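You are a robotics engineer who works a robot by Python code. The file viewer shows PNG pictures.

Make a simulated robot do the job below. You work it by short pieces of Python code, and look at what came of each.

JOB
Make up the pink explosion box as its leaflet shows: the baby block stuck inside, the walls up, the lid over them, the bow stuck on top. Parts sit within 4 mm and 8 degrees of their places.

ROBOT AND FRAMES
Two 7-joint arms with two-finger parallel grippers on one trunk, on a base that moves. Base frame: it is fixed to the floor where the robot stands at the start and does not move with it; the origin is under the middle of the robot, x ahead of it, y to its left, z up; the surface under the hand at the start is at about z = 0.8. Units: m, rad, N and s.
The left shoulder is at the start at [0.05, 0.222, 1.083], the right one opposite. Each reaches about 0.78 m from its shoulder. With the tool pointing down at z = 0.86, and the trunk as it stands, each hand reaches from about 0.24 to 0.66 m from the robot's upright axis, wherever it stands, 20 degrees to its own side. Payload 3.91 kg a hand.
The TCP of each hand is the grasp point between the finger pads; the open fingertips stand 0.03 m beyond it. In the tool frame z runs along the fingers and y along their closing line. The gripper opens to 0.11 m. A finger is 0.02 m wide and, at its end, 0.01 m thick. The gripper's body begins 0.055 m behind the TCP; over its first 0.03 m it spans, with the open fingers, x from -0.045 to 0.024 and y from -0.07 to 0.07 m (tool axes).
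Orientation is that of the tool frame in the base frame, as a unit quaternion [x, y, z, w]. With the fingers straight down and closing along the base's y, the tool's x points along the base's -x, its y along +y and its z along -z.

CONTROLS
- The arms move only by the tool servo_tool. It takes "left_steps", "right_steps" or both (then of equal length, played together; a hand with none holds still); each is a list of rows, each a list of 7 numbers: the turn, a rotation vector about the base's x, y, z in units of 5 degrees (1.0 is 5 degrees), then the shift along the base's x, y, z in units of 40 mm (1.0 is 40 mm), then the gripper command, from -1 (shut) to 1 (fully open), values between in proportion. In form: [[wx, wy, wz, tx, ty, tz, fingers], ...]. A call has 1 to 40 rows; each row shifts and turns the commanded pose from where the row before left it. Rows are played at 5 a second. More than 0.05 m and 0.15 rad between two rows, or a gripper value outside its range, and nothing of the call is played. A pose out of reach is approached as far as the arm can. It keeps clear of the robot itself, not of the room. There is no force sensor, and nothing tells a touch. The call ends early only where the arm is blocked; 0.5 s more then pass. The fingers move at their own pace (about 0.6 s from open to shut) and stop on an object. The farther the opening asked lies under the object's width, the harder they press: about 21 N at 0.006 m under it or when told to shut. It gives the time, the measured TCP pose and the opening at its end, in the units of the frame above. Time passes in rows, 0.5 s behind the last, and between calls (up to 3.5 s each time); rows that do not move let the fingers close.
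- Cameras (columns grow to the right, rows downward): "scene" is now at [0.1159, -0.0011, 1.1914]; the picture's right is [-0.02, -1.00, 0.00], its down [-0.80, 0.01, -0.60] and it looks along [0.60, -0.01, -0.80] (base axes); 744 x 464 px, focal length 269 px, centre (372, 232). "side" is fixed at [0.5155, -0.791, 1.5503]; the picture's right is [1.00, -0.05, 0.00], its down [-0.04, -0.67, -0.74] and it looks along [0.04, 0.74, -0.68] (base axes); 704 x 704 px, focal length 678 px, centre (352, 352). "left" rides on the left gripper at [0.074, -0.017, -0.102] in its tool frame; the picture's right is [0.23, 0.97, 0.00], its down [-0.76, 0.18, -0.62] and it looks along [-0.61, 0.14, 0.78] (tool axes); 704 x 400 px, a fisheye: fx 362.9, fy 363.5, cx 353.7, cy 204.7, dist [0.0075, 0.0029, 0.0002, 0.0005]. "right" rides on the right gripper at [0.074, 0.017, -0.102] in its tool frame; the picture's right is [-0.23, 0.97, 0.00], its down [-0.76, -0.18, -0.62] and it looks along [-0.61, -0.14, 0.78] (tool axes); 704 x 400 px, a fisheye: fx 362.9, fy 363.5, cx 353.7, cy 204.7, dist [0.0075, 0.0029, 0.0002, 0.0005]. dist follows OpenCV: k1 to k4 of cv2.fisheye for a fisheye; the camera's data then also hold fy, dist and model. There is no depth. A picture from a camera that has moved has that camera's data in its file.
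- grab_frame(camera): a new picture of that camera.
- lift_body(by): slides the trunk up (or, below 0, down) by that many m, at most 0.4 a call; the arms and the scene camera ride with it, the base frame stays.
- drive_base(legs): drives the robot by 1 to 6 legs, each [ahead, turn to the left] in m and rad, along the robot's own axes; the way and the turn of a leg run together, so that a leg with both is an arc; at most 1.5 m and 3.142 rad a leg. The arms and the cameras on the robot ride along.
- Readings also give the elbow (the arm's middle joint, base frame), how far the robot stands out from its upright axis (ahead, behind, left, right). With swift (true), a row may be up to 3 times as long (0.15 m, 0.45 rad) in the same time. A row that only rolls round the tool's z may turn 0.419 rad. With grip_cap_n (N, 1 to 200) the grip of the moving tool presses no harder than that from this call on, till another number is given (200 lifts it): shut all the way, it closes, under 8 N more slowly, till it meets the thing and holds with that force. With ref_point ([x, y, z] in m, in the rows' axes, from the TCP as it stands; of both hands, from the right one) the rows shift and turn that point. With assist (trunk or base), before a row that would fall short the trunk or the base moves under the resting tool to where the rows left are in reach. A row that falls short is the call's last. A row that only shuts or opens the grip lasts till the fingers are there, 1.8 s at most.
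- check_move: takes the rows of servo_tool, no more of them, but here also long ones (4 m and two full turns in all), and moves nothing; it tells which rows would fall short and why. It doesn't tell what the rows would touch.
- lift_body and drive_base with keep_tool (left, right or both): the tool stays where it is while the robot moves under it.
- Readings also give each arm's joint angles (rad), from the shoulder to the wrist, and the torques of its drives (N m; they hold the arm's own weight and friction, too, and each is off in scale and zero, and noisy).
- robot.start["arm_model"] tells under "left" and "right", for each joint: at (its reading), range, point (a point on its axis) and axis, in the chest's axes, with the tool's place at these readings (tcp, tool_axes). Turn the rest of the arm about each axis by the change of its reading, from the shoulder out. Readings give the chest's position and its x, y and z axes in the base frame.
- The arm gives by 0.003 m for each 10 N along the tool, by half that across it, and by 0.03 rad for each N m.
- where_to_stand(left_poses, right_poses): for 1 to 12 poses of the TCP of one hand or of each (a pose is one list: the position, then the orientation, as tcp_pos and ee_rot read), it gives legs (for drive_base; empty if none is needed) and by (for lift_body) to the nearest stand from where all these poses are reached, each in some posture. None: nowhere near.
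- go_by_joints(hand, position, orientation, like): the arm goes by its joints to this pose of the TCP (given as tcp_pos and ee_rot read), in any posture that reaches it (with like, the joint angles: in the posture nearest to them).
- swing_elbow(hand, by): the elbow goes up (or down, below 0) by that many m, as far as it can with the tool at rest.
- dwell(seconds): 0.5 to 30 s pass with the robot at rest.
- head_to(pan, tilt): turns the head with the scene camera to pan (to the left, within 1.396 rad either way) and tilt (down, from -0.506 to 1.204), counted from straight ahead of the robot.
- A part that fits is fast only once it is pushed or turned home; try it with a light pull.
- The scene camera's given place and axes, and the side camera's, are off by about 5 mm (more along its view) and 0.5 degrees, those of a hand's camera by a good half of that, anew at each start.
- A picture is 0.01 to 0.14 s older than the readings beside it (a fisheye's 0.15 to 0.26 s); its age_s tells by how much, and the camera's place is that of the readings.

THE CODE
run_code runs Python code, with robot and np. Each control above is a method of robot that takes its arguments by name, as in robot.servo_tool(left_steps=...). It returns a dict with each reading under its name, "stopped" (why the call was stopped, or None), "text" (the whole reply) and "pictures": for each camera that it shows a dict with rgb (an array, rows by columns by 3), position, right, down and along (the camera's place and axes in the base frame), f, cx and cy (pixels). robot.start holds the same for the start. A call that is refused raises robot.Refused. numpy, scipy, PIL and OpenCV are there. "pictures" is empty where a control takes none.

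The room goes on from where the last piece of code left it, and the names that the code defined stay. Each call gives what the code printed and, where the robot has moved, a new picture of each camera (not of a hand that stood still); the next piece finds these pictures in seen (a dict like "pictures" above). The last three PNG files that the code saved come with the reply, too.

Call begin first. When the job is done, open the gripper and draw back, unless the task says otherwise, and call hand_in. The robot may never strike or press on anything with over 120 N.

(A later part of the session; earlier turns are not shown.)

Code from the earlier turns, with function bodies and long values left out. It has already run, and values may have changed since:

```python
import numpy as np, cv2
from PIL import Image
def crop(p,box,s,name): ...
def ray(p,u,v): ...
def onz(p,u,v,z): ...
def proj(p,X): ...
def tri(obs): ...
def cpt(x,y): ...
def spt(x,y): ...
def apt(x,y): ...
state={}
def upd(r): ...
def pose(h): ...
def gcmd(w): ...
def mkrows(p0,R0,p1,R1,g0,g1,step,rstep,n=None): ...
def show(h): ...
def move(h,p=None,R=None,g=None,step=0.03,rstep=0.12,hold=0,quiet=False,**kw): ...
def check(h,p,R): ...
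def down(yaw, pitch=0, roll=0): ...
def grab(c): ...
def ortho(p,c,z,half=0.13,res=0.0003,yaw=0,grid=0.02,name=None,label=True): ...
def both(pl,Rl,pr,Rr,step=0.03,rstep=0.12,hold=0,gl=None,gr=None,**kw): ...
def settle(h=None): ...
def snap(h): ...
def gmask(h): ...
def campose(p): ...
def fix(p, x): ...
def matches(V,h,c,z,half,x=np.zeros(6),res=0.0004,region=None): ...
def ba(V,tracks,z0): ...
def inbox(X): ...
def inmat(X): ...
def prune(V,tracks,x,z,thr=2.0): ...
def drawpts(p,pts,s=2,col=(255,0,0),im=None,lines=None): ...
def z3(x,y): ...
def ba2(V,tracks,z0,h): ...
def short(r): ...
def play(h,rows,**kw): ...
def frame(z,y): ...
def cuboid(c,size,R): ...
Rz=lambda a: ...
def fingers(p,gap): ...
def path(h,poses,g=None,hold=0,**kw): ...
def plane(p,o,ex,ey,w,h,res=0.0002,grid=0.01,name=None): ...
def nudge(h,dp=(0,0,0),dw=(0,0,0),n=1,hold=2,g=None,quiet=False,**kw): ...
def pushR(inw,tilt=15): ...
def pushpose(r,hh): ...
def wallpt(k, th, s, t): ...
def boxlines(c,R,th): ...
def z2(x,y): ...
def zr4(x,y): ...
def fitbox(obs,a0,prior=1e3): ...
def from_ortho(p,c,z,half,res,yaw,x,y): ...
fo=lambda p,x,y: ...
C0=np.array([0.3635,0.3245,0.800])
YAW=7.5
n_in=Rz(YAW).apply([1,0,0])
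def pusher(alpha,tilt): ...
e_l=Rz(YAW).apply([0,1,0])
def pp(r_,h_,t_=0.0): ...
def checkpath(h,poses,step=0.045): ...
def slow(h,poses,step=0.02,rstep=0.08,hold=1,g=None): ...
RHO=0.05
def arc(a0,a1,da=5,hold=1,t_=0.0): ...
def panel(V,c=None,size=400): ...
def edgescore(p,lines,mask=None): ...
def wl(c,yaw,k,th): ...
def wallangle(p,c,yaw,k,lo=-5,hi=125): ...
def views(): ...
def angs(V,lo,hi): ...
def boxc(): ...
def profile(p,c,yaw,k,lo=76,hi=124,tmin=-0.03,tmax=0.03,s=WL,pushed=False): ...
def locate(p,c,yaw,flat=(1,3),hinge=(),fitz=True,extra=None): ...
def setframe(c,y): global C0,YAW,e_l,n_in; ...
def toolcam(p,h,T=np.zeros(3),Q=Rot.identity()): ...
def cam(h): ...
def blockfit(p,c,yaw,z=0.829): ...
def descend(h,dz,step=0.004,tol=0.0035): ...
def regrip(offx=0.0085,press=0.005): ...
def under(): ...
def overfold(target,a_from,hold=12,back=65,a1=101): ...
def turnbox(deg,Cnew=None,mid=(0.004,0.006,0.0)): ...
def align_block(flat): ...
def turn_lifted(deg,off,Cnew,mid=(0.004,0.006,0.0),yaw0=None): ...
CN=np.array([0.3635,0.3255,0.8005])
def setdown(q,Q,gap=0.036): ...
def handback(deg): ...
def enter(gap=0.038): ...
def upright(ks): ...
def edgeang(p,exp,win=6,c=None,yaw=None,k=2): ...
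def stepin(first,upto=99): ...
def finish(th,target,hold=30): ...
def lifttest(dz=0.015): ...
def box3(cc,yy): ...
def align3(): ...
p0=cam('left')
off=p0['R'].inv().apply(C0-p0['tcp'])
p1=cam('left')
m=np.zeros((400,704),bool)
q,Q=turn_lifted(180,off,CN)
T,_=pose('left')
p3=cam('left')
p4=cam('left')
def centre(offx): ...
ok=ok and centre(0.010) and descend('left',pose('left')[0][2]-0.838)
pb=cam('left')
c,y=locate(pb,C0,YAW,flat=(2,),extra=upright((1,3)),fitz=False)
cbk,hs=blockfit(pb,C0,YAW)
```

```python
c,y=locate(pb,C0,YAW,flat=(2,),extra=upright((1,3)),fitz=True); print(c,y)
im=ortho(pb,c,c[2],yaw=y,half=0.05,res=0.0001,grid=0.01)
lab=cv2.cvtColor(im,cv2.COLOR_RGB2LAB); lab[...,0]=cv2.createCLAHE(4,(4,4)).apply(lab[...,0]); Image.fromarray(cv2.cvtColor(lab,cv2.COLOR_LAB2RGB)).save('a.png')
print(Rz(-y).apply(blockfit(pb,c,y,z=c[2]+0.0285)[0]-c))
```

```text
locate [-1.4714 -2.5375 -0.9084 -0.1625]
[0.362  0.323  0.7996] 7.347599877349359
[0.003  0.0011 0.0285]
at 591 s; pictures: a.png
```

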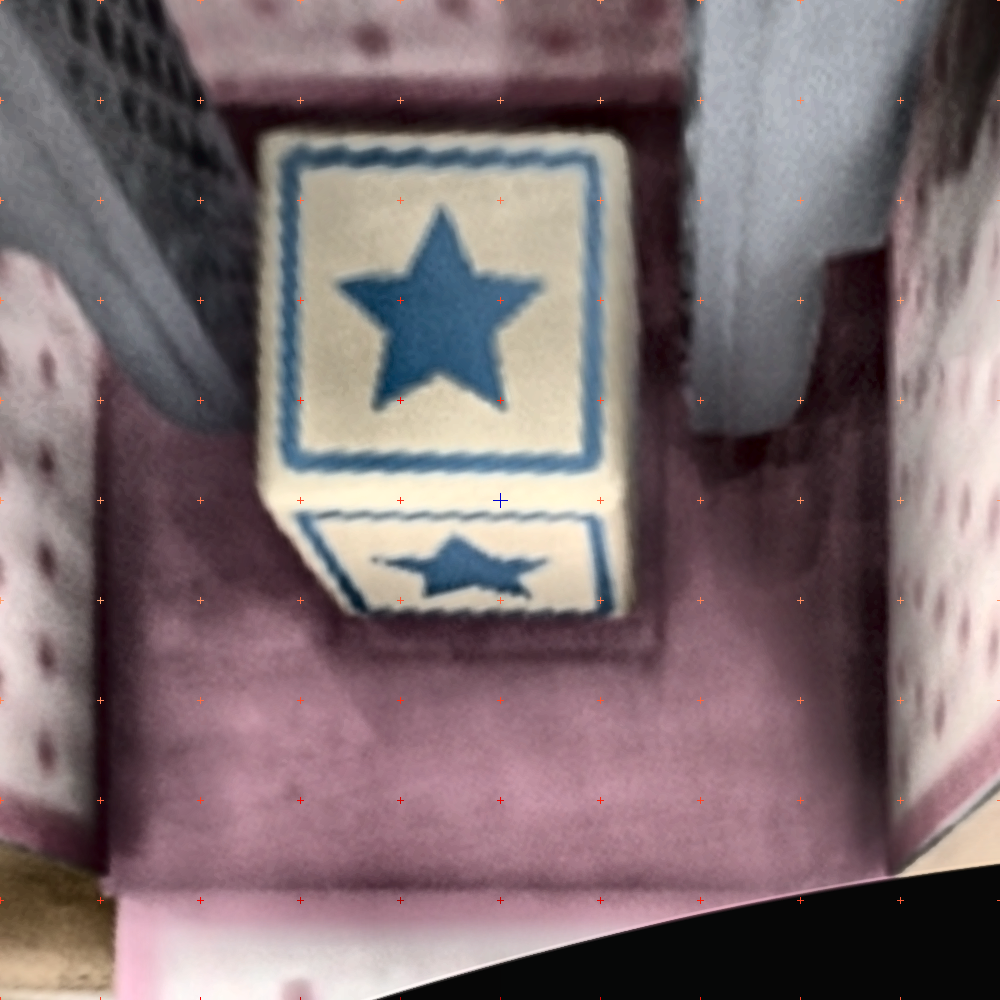

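```python
setframe([c[0],c[1],0.8],y)
def relblock(p):
    c,y=locate(p,C0,YAW,flat=(2,),extra=upright((1,3)),fitz=True); b=blockfit(p,c,y,z=c[2]+0.0285)[0]
    return c,y,Rz(-y).apply(b-c)
t0=pb; s0=cam('right')
nudge('left',-e_l*0.007,n=10,hold=2); nudge('left',e_l*0.0045,n=3,hold=2); settle()
t1=cam('left'); s1=cam('right')
c,y,r_=relblock(t1); print(c,y,r_)
def enh(im):
    lab=cv2.cvtColor(im,cv2.COLOR_RGB2LAB); lab[...,0]=cv2.createCLAHE(4,(4,4)).apply(lab[...,0]); return cv2.cvtColor(lab,cv2.COLOR_LAB2RGB)
Image.fromarray(enh(ortho(t1,c,c[2],yaw=y,half=0.05,res=0.0001,grid=0.01))).save('a.png')
d=np.dstack([s0['rgb'][...,1],s1['rgb'][...,1],s1['rgb'][...,1]])[:200,200:560]
Image.fromarray(cv2.resize(d,None,fx=4,fy=4,interpolation=cv2.INTER_CUBIC)).save('b.png')
```

```text
left p [0.3746 0.3208 0.8395] z [-0.006  -0.0004 -1.    ] y [-0.1317  0.9913  0.0004] gap 0.0381 stop None
left p [0.3752 0.3243 0.8403] z [-0.0078 -0.0025 -1.    ] y [-0.1317  0.9913 -0.0015] gap 0.0381 stop None
locate [ 0.214  -0.9233  0.2714 -0.5335]
[0.3622 0.322  0.8003] 6.814052900355164 [0.0039 0.0011 0.0285]
at 595 s; pictures: scene, side, a.png, b.png
```

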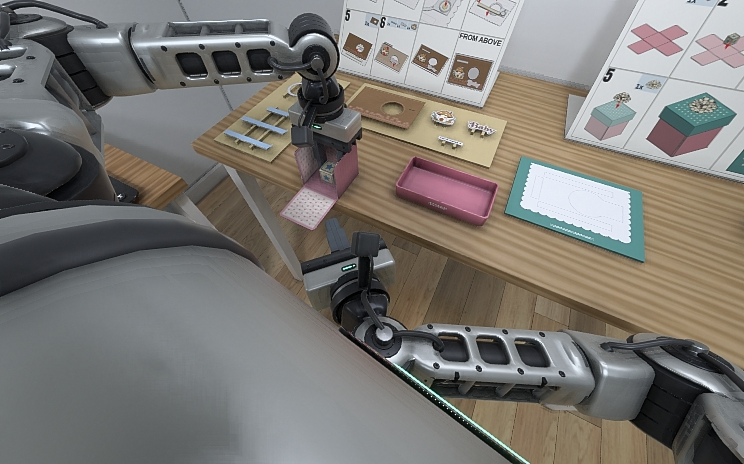

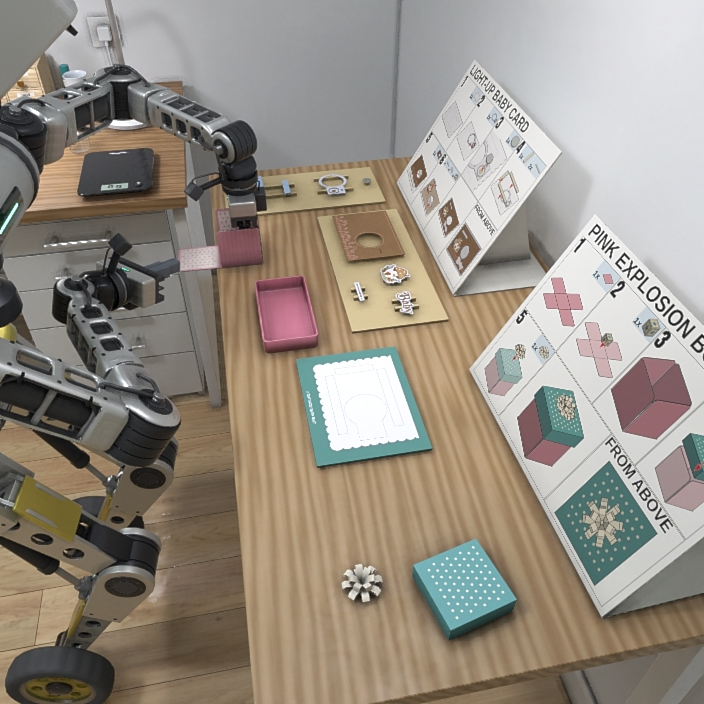

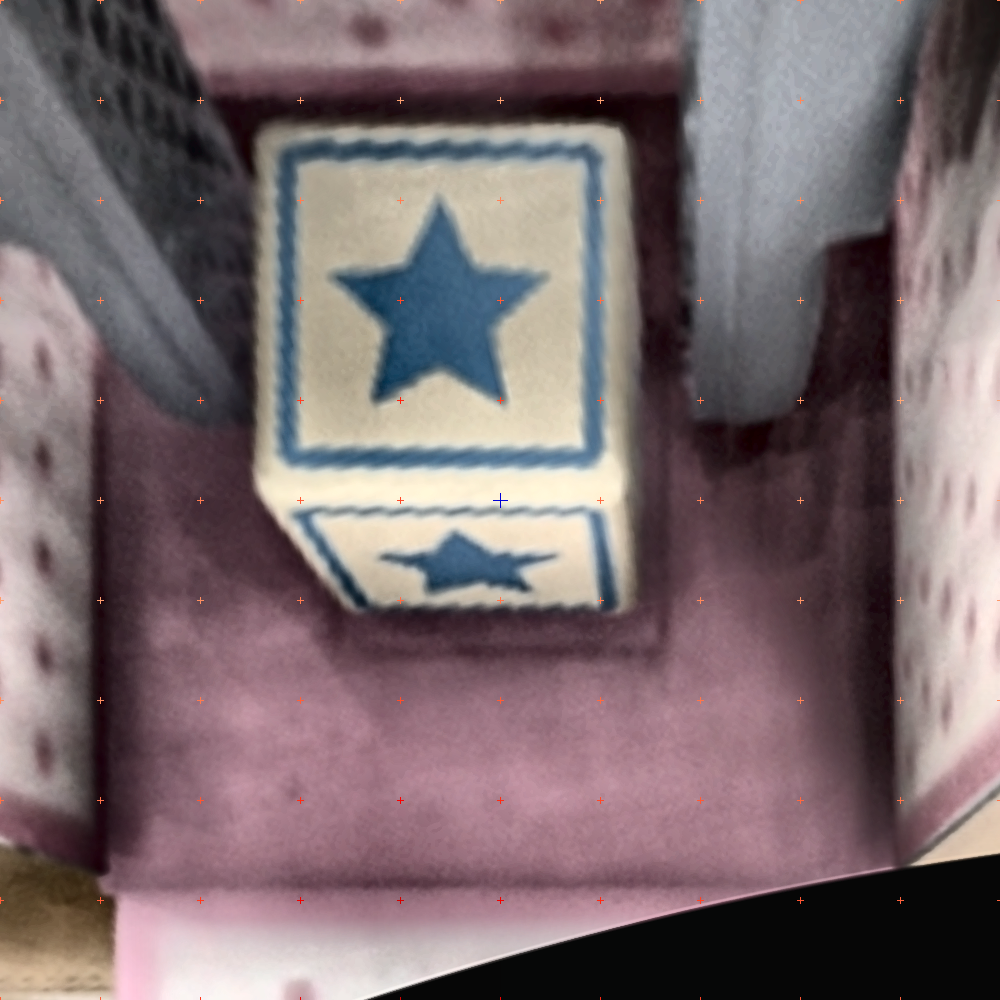

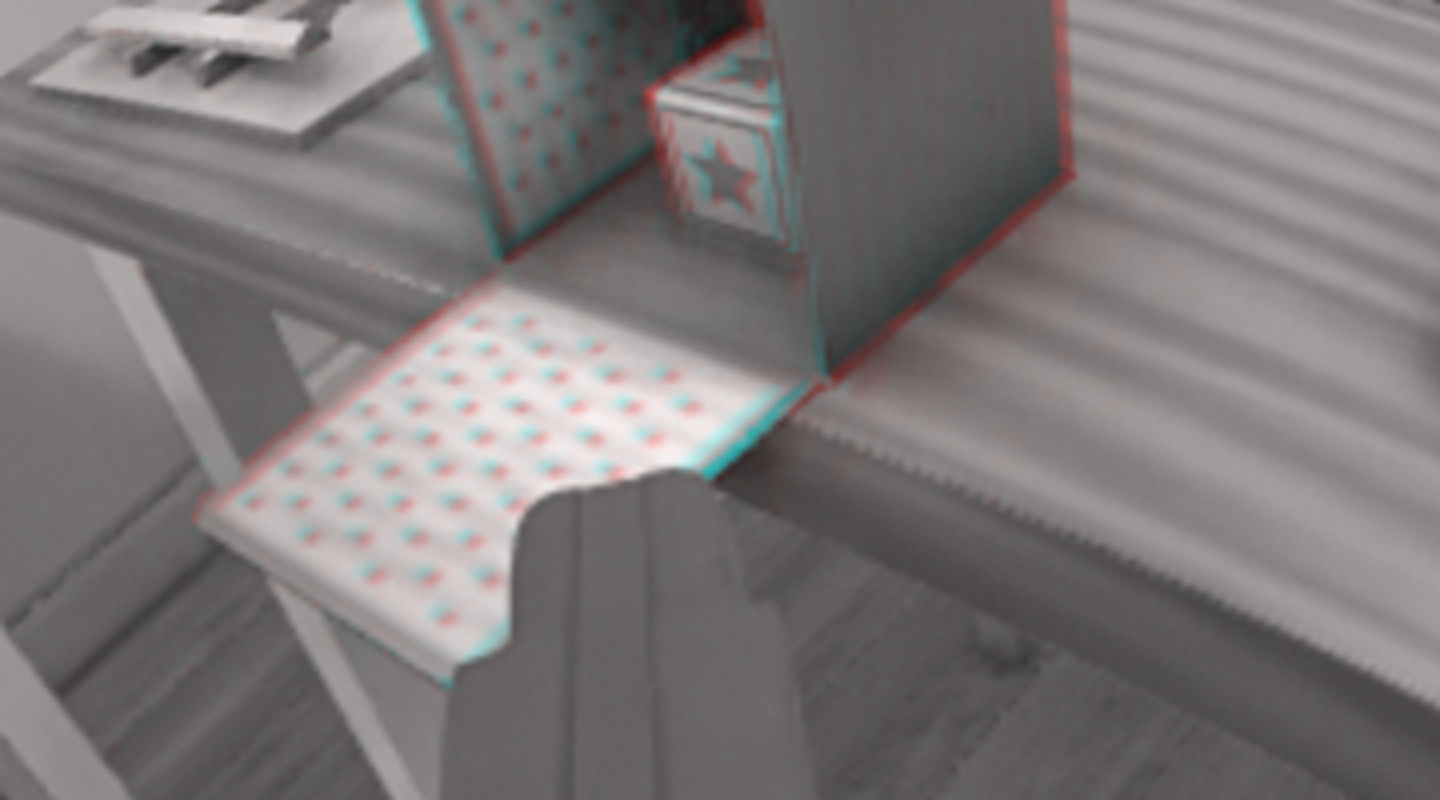

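```python
setframe([c[0],c[1],0.8],y); print(Rz(-YAW).apply(t1['tcp']-C0))
cbk,hs=blockfit(t1,C0,YAW); rel=Rz(-YAW).apply(cbk-t1['tcp']); print(rel)
nudge('left',e_l*(rel[1]-0.0003),dw=(0,0,YAW-7.55),hold=2)
z0=pose('left')[0][2]
for i in range(7):
    nudge('left',(0,0,-0.002),hold=2); print(state['left_joint torques'])
    if state['left_joint torques'][0]<4.6: break
settle(); pb=cam('left')
c,y,r_=relblock(pb); print(c,y,r_,Rz(-y).apply(pb['tcp']-c))
Image.fromarray(drawpts(pb,[],2,lines=boxlines(c,Rz(y),np.radians([91,90.2,0,90.2])))[:600]).save('b.png')
```

```text
[0.013  0.0008 0.0403]
[-0.0092  0.0003 -0.0113]
left p [0.3752 0.3244 0.8403] z [-0.0059 -0.0024 -1.    ] y [-0.1178  0.993  -0.0016] gap 0.0381 stop None
left p [0.3744 0.3248 0.8374] z [-0.006  -0.0004 -1.    ] y [-0.1178  0.993   0.0004] gap 0.0381 stop None
[7.58, 3.33, 5.53, -0.63, 0.23, -0.11, 0.13]
left p [0.3754 0.3243 0.8359] z [-0.006  -0.0004 -1.    ] y [-0.1198  0.9928  0.0004] gap 0.0381 stop None
[7.25, 3.09, 5.78, -0.84, 0.22, -0.1, 0.13]
left p [0.375  0.323  0.8331] z [-0.006  -0.0004 -1.    ] y [-0.1178  0.993   0.0004] gap 0.0381 stop None
[7.2, 2.83, 5.85, -0.51, 0.2, -0.09, 0.12]
left p [0.3746 0.3242 0.8307] z [-0.006  -0.0004 -1.    ] y [-0.1178  0.993   0.0004] gap 0.0381 stop None
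[7.03, 3.29, 5.56, -0.66, 0.19, -0.17, 0.17]
left p [0.3745 0.3245 0.8306] z [-0.004  -0.0002 -1.    ] y [-0.1178  0.993   0.0002] gap 0.0381 stop None
[6.2, 3.61, 4.33, -1.16, 0.06, 0.05, 0.14]
left p [0.3744 0.3245 0.8306] z [-0.002  -0.0001 -1.    ] y [-0.1178  0.993   0.0001] gap 0.0381 stop None
[4.96, 3.31, 3.28, -1.34, -0.02, 0.01, 0.11]
left p [0.3744 0.3245 0.8305] z [-0.002  -0.0001 -1.    ] y [-0.1178  0.993   0.0001] gap 0.0381 stop None
[4.05, 2.6, 2.62, -1.49, -0.04, -0.11, 0.12]
locate [-0.1778 -0.1964 -0.3897 -0.2983]
[0.3621 0.3218 0.7996] 6.515731305860954 [0.0029 0.0013 0.0285] [0.0126 0.0012 0.0309]
at 601 s; pictures: scene, left, side, b.png
```

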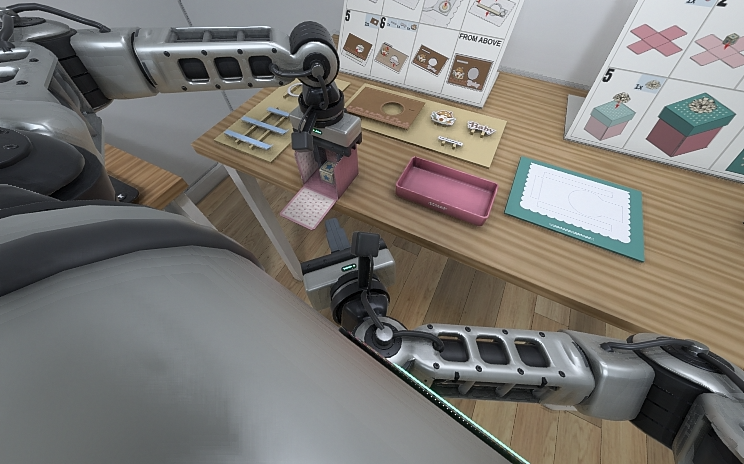

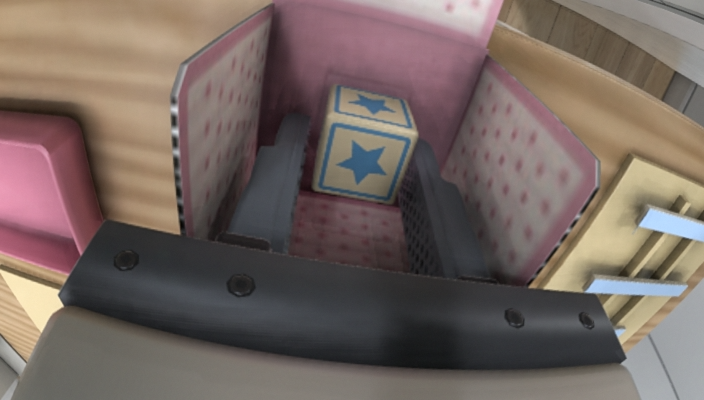

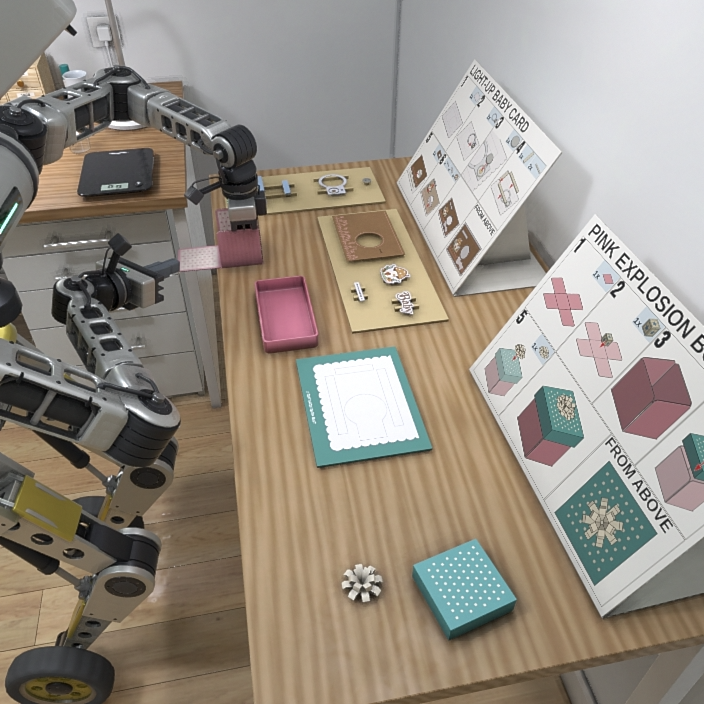

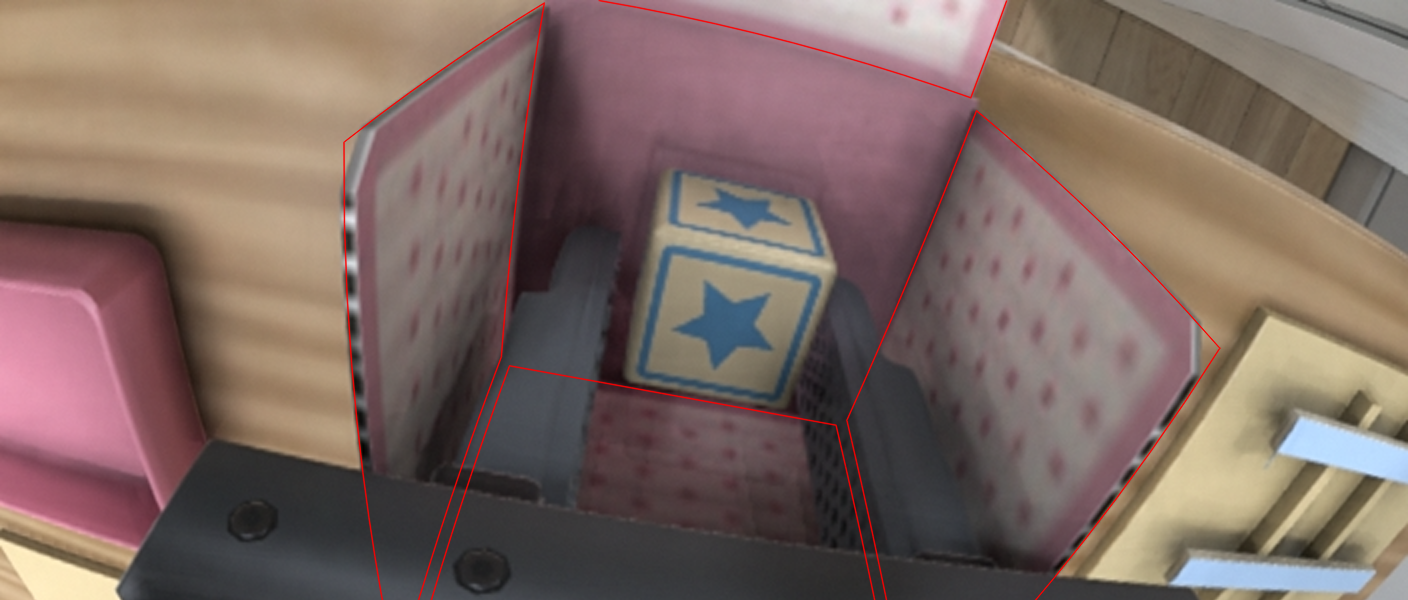

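```python
setframe(np.r_[c[:2],0.8002]+Rz(y).apply([0.0006,0.0002,0]),6.65); RP=pusher(47,15)
under()
arc(-25,82,da=4,hold=3); settle()
ok,ims,p,th=stepin(83.5)
Image.fromarray(np.hstack(ims[::2][:6])).save('a.png'); crop(p,(100,0,650,300),2.5,'b.png')
```

```text
>> right joints allow a turn about the tool's z of: [0.698, -0.524]
right p [0.2496 0.2917 0.7747] z [ 0.5758  0.7761 -0.2572] y [ 0.803  -0.596  -0.0007] gap 0.0001 stop None
  >> right joints allow a turn about the tool's z of: [0.873, -1.745]
right p [0.2918 0.2961 0.8476] z [ 0.5771  0.7745 -0.259 ] y [ 0.8019 -0.5974  0.0002] gap 0.0001 stop None
 at 83.1 expected 83.1 [7.74, -3.9, 5.76, 2.78, -1.05, 0.26] [0.13, -0.12, 0.13]
 at 85.1 expected 85.0 [7.81, -4.12, 5.71, 2.53, -1.01, 0.28] [0.12, -0.09, 0.15]
 at 87.2 expected 87.0 [7.93, -4.14, 5.85, 2.61, -1.03, 0.29] [0.12, -0.11, 0.13]
 at 89.6 expected 88.9 [7.62, -3.99, 5.58, 2.72, -0.94, 0.27] [0.2, -0.09, 0.12]
 at 91.8 expected 90.9 [8.26, -4.09, 5.83, 2.52, -0.97, 0.24] [0.14, -0.12, 0.11]
 at 93.7 expected 92.8 [8.23, -3.21, 5.62, 2.79, -0.95, 0.17] [0.16, -0.1, 0.13]
 at 95.4 expected 94.8 [8.2, -3.94, 5.95, 2.71, -1.01, 0.28] [0.2, -0.1, 0.16]
 at 98.1 expected 96.8 [8.32, -3.78, 5.92, 2.62, -1.0, 0.28] [0.17, -0.09, 0.16]
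 at 99.4 expected 98.7 [8.41, -3.53, 5.69, 2.7, -1.0, 0.23] [0.14, -0.06, 0.11]
at 621 s; pictures: scene, right, side, a.png, b.png
```

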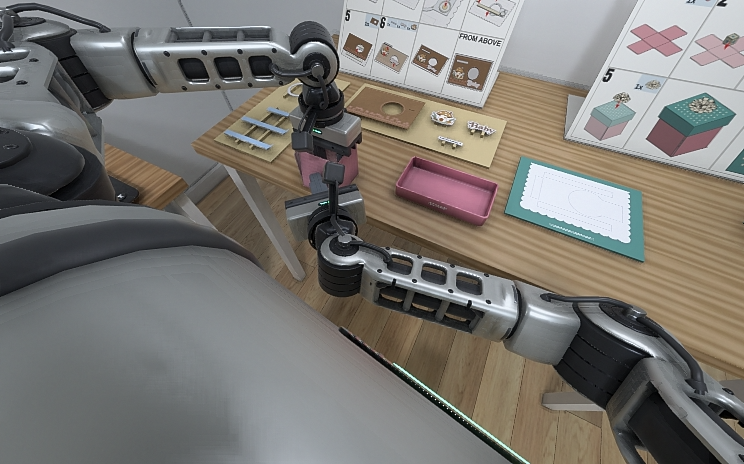

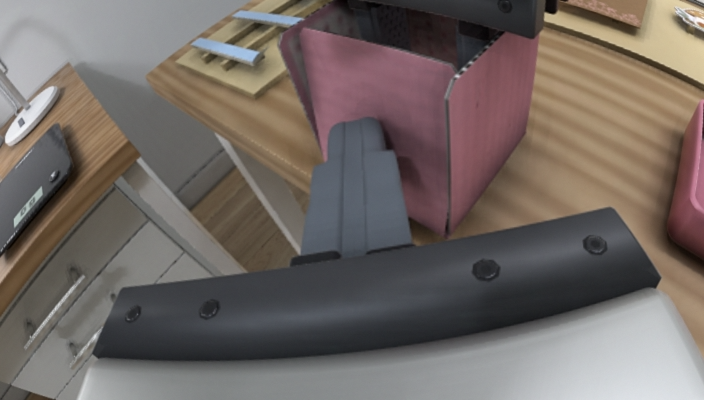

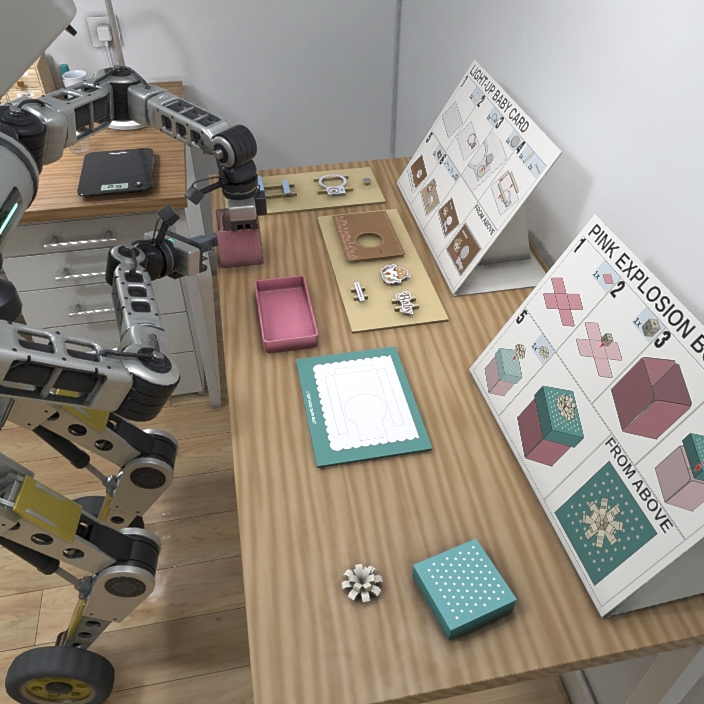

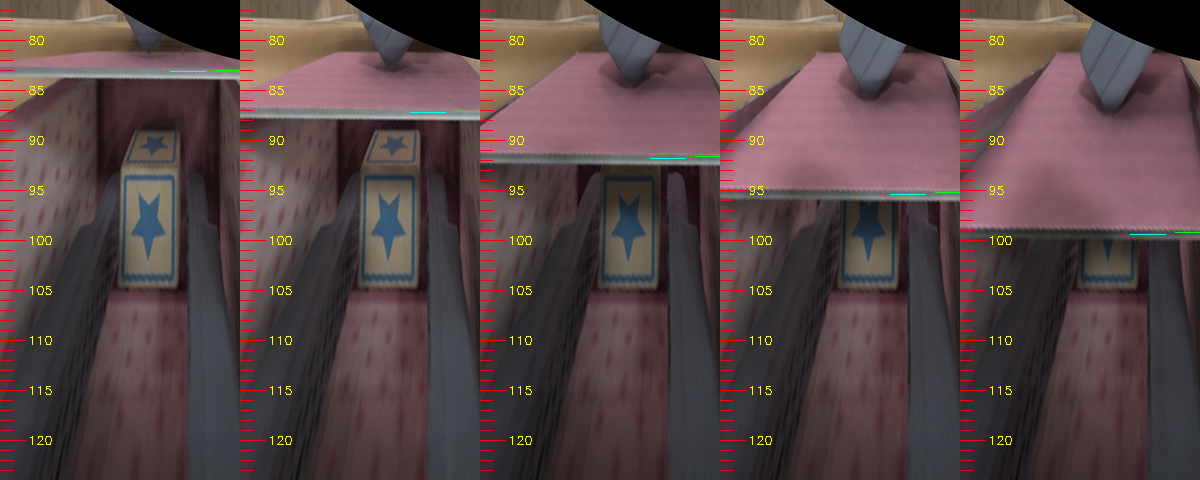

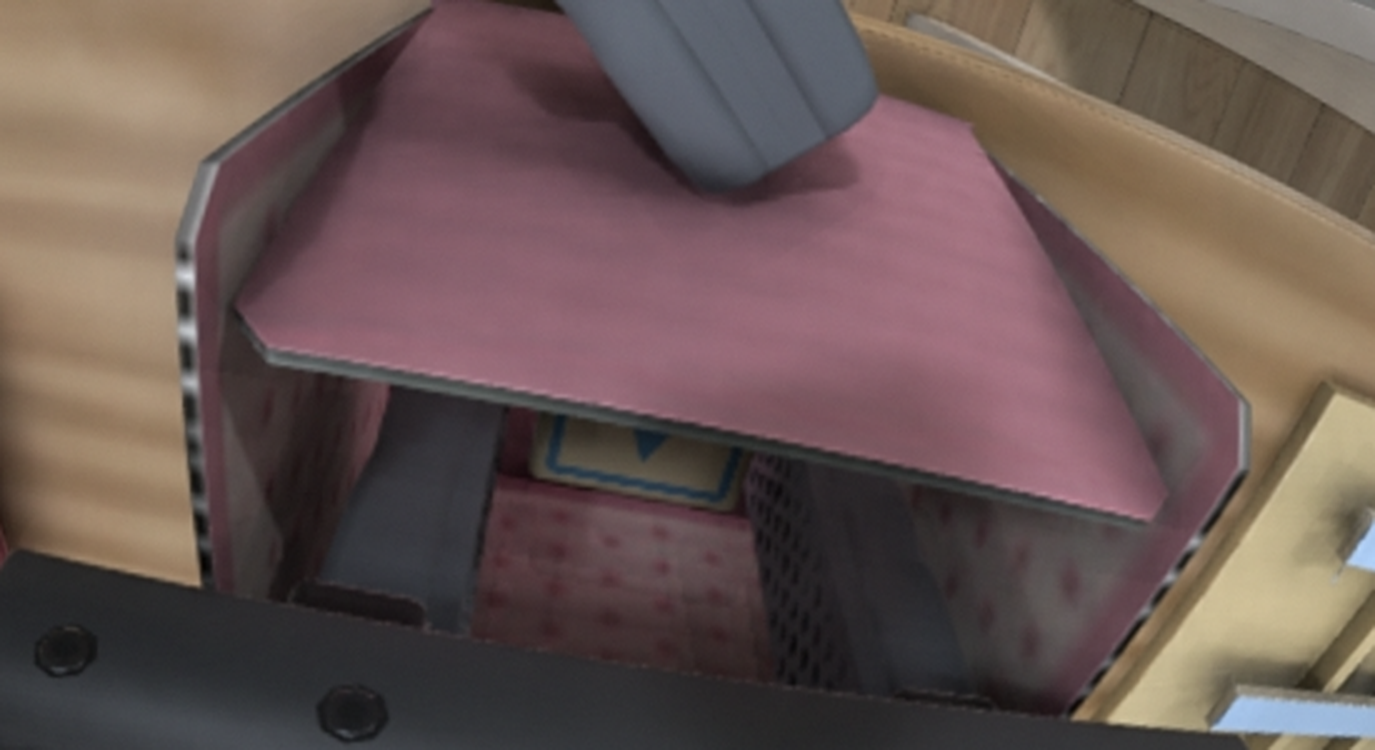

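```python
def finish(th,target,hold=30):
    ims=[]
    for it in range(12):
        e=target-th
        if e<0.4: break
        e=min(e*0.55,4); t=np.radians(th-3)
        nudge('right',(n_in*np.sin(t)+np.array([0,0,np.cos(t)]))*RHO*np.radians(e),n=2,hold=2,quiet=True); settle()
        th,im=edgeang(cam('left'),th+e,win=4); print(' at',th,state['right_joint torques'][:6])
    upd(robot.dwell(seconds=hold))
    th,im=edgeang(cam('left'),th,win=3); ims.append(im); print('held',th); show('left')
    arc(110,65,hold=2); settle()
    p=cam('left'); rest,im=edgeang(p,90,win=7); ims.append(im); print('rest',rest)
    return ims,p
ims,p=finish(th,116.7)
Image.fromarray(np.hstack(ims)).save('a.png'); crop(p,(100,0,650,300),2.5,'b.png')
```

```text
at 106.3 [8.27, -3.24, 5.55, 2.41, -0.97, 0.16]
 at 111.9 [8.46, -3.09, 5.59, 2.57, -0.96, 0.12]
 at 117.3 [7.82, -3.72, 5.69, 2.49, -0.87, 0.24]
held 117.0
left p [0.3737 0.325  0.8318] z [ 0.  0. -1.] y [-0.1178  0.993   0.    ] gap 0.0381 stop None
  >> right joints allow a turn about the tool's z of: [0.873, -1.571]
right p [0.2787 0.2937 0.8435] z [ 0.5683  0.7823 -0.2552] y [ 0.8091 -0.5876  0.0006] gap 0.0001 stop None
rest 91.4
at 658 s; pictures: scene, right, side, a.png, b.png
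```

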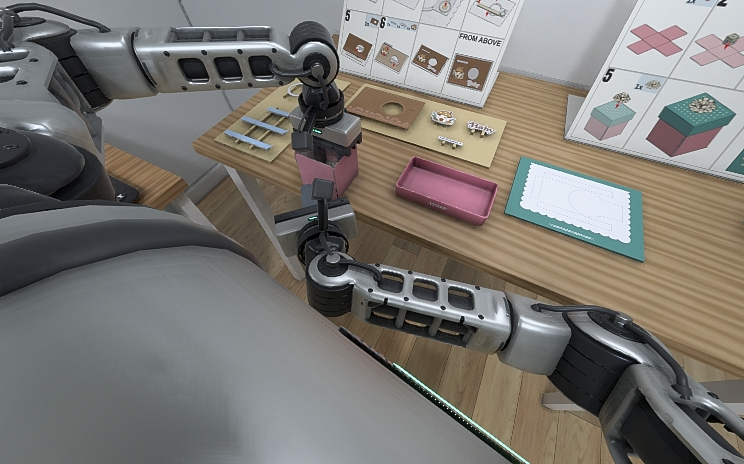

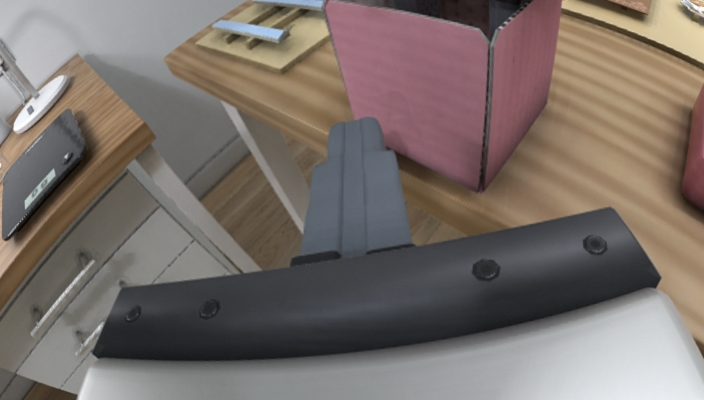

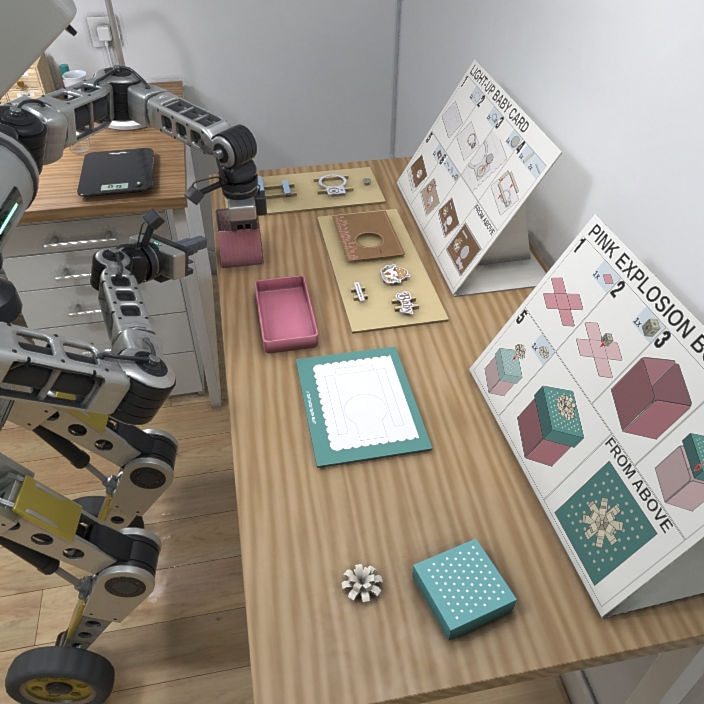

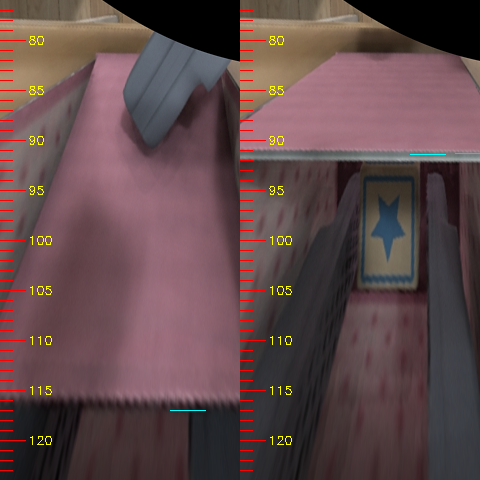

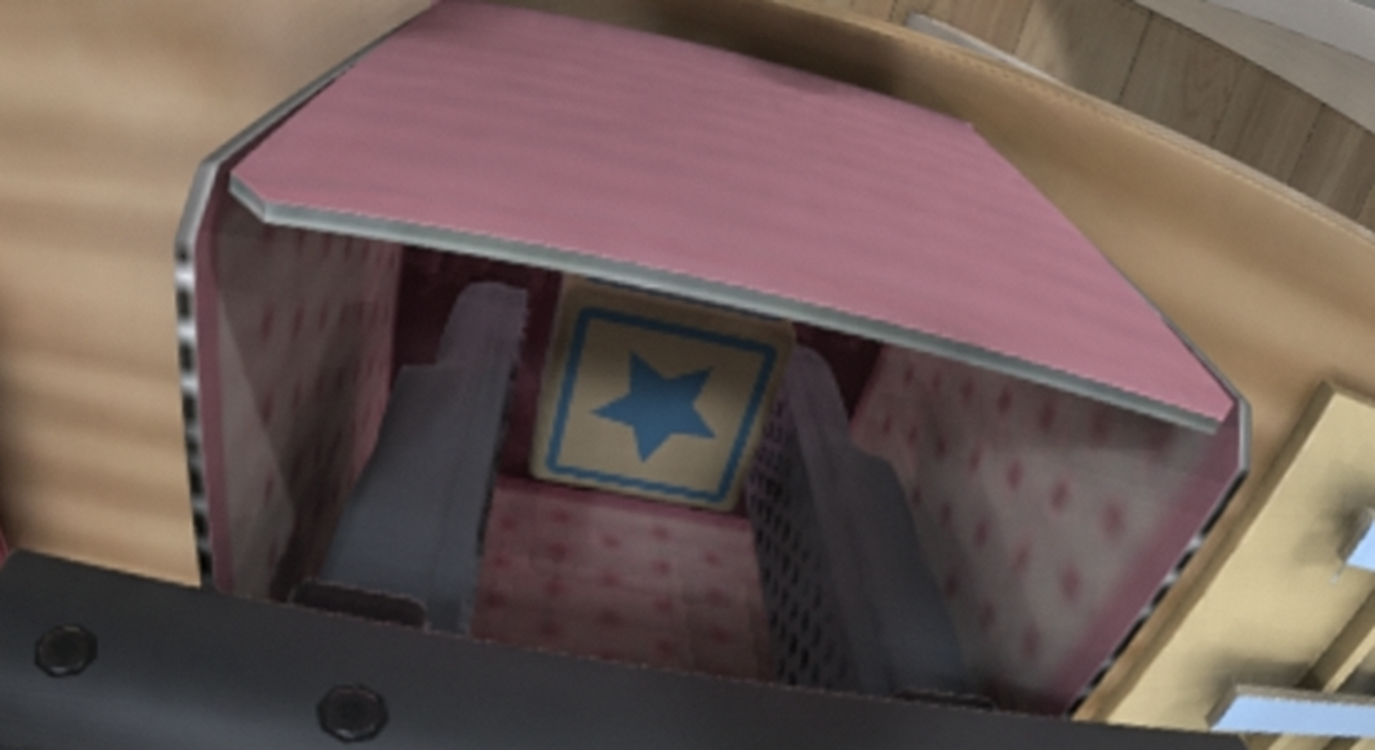

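```python
slow('right',[(pp(0.075,0.08,-0.10),RP)])
p0=cam('left')
nudge('left',(0,0,0.002),hold=2); print(state['left_joint torques'])
nudge('left',n_in*0.008,n=8,hold=2); settle(); print(state['left_joint torques'])
p1=cam('left')
Image.fromarray(np.vstack([x['rgb'][:270] for x in (p0,p1)])).resize((1408,1080),Image.LANCZOS).save('b.png')
```

```text
>> right hand out of reach, approached as far as the arm can: row 6 (row 6: the arm would meet the robot's body; short by 0.02 m and 0.0 rad)
  >> right joints allow a turn about the tool's z of: [1.396, -1.745]
right p [0.2428 0.2062 0.871 ] z [ 0.5743  0.7743 -0.2657] y [ 0.8029 -0.5961 -0.0019] gap 0.0001 stop None
left p [0.3736 0.325  0.8319] z [ 0.  0. -1.] y [-0.1178  0.993   0.    ] gap 0.0381 stop None
[4.35, 3.49, 3.19, -0.45, 0.38, 0.06, 0.14]
left p [0.3815 0.3244 0.8313] z [-0.008  -0.0005 -1.    ] y [-0.1178  0.993   0.0005] gap 0.0381 stop None
[5.9, 1.92, 3.88, -1.78, -0.23, -0.82, 0.15]
at 663 s; pictures: scene, right, left, side, b.png
```

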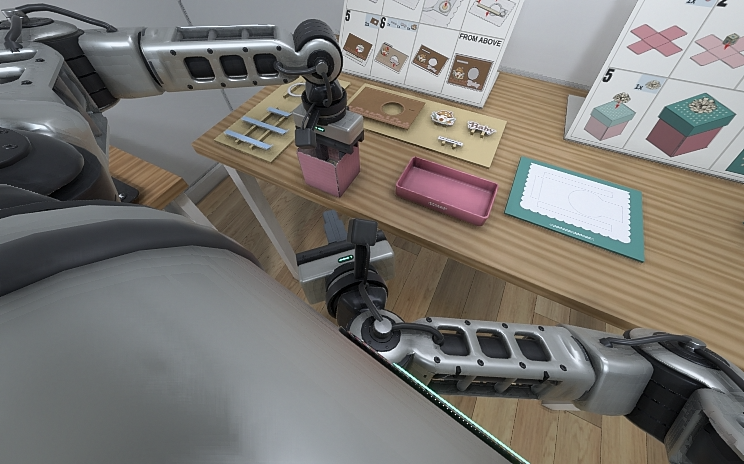

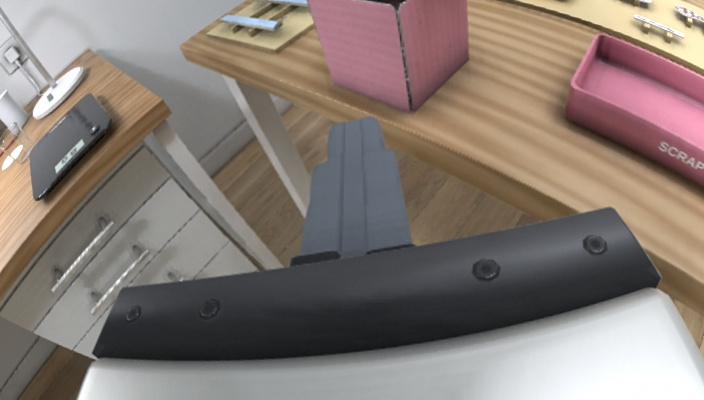

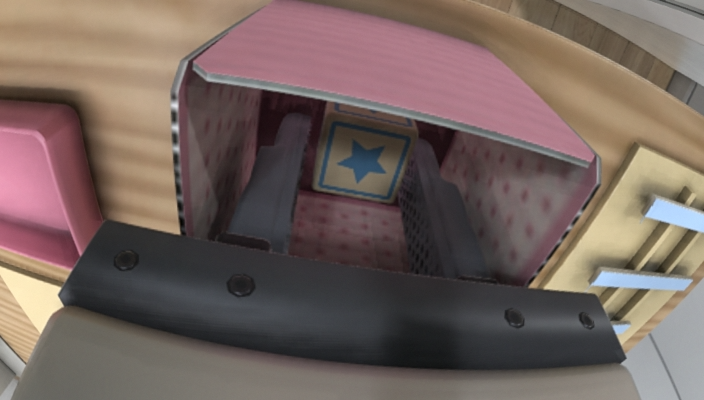

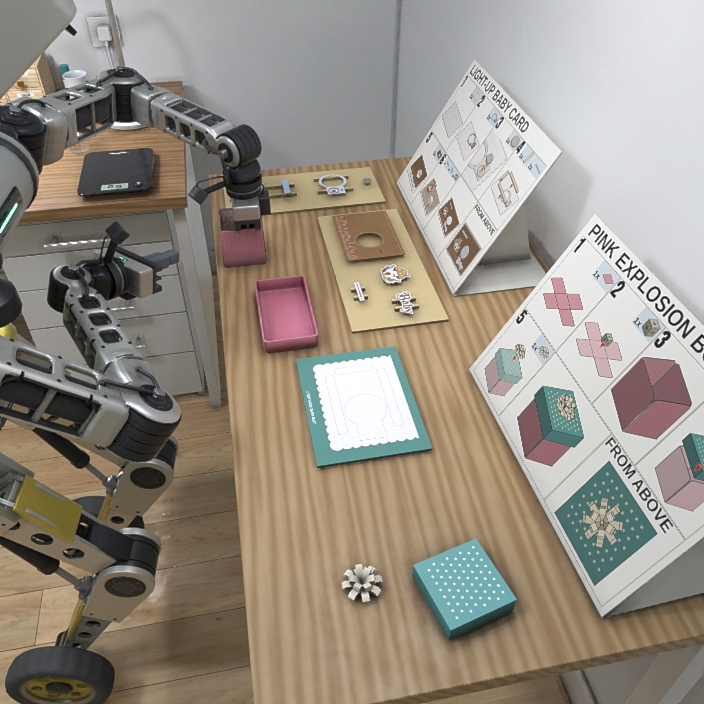

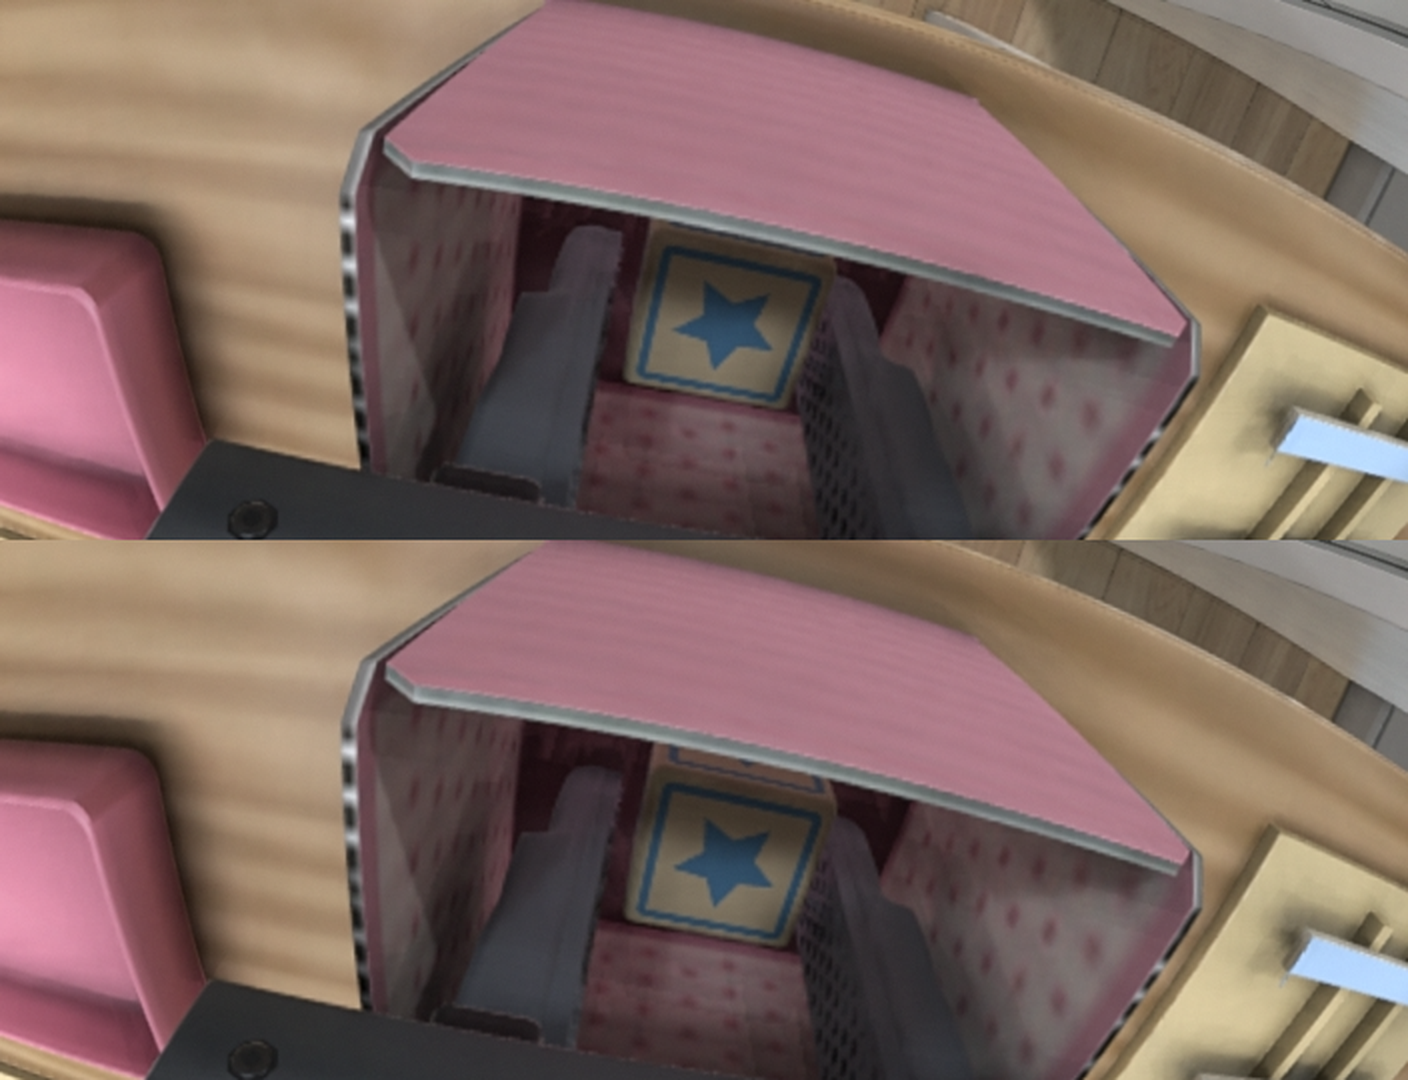

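```python
nudge('left',n_in*0.020,n=14,hold=2)
nudge('left',(0,0,0.011),n=5,hold=2); settle()
setframe(C0+n_in*0.027,YAW)
t0=cam('left'); s0=cam('right')
b0=blockfit(t0,C0,YAW)[0]; rel=Rz(-YAW).apply(b0-t0['tcp']); print(rel)
nudge('left',-e_l*(0.0075-rel[1]),n=10,hold=2); nudge('left',e_l*0.0045,n=3,hold=2); settle()
t1=cam('left'); s1=cam('right')
print(Rz(-YAW).apply(blockfit(t1,C0,YAW)[0]-t1['tcp']))
d=np.dstack([s0['rgb'][...,1],s1['rgb'][...,1],s1['rgb'][...,1]])[:150,250:520]
Image.fromarray(cv2.resize(d,None,fx=4,fy=4,interpolation=cv2.INTER_CUBIC)).save('a.png')
Image.fromarray(np.vstack([x['rgb'][:270] for x in (t0,t1)])).resize((1408,1080),Image.LANCZOS).save('b.png')
```

```text
left p [0.4011 0.3285 0.832 ] z [-0.008  -0.0005 -1.    ] y [-0.1178  0.993   0.0005] gap 0.0381 stop None
left p [0.4037 0.3276 0.8379] z [-0.006  -0.0004 -1.    ] y [-0.1178  0.993   0.0004] gap 0.0381 stop None
[-0.0121  0.     -0.0087]
left p [0.4029 0.3208 0.8392] z [-0.006  -0.0004 -1.    ] y [-0.1178  0.993   0.0004] gap 0.0381 stop None
left p [0.4017 0.3244 0.8388] z [-0.008  -0.0005 -1.    ] y [-0.1198  0.9928  0.0005] gap 0.0381 stop None
[-0.0111 -0.0002 -0.01  ]
at 672 s; pictures: scene, left, side, a.png, b.png
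```

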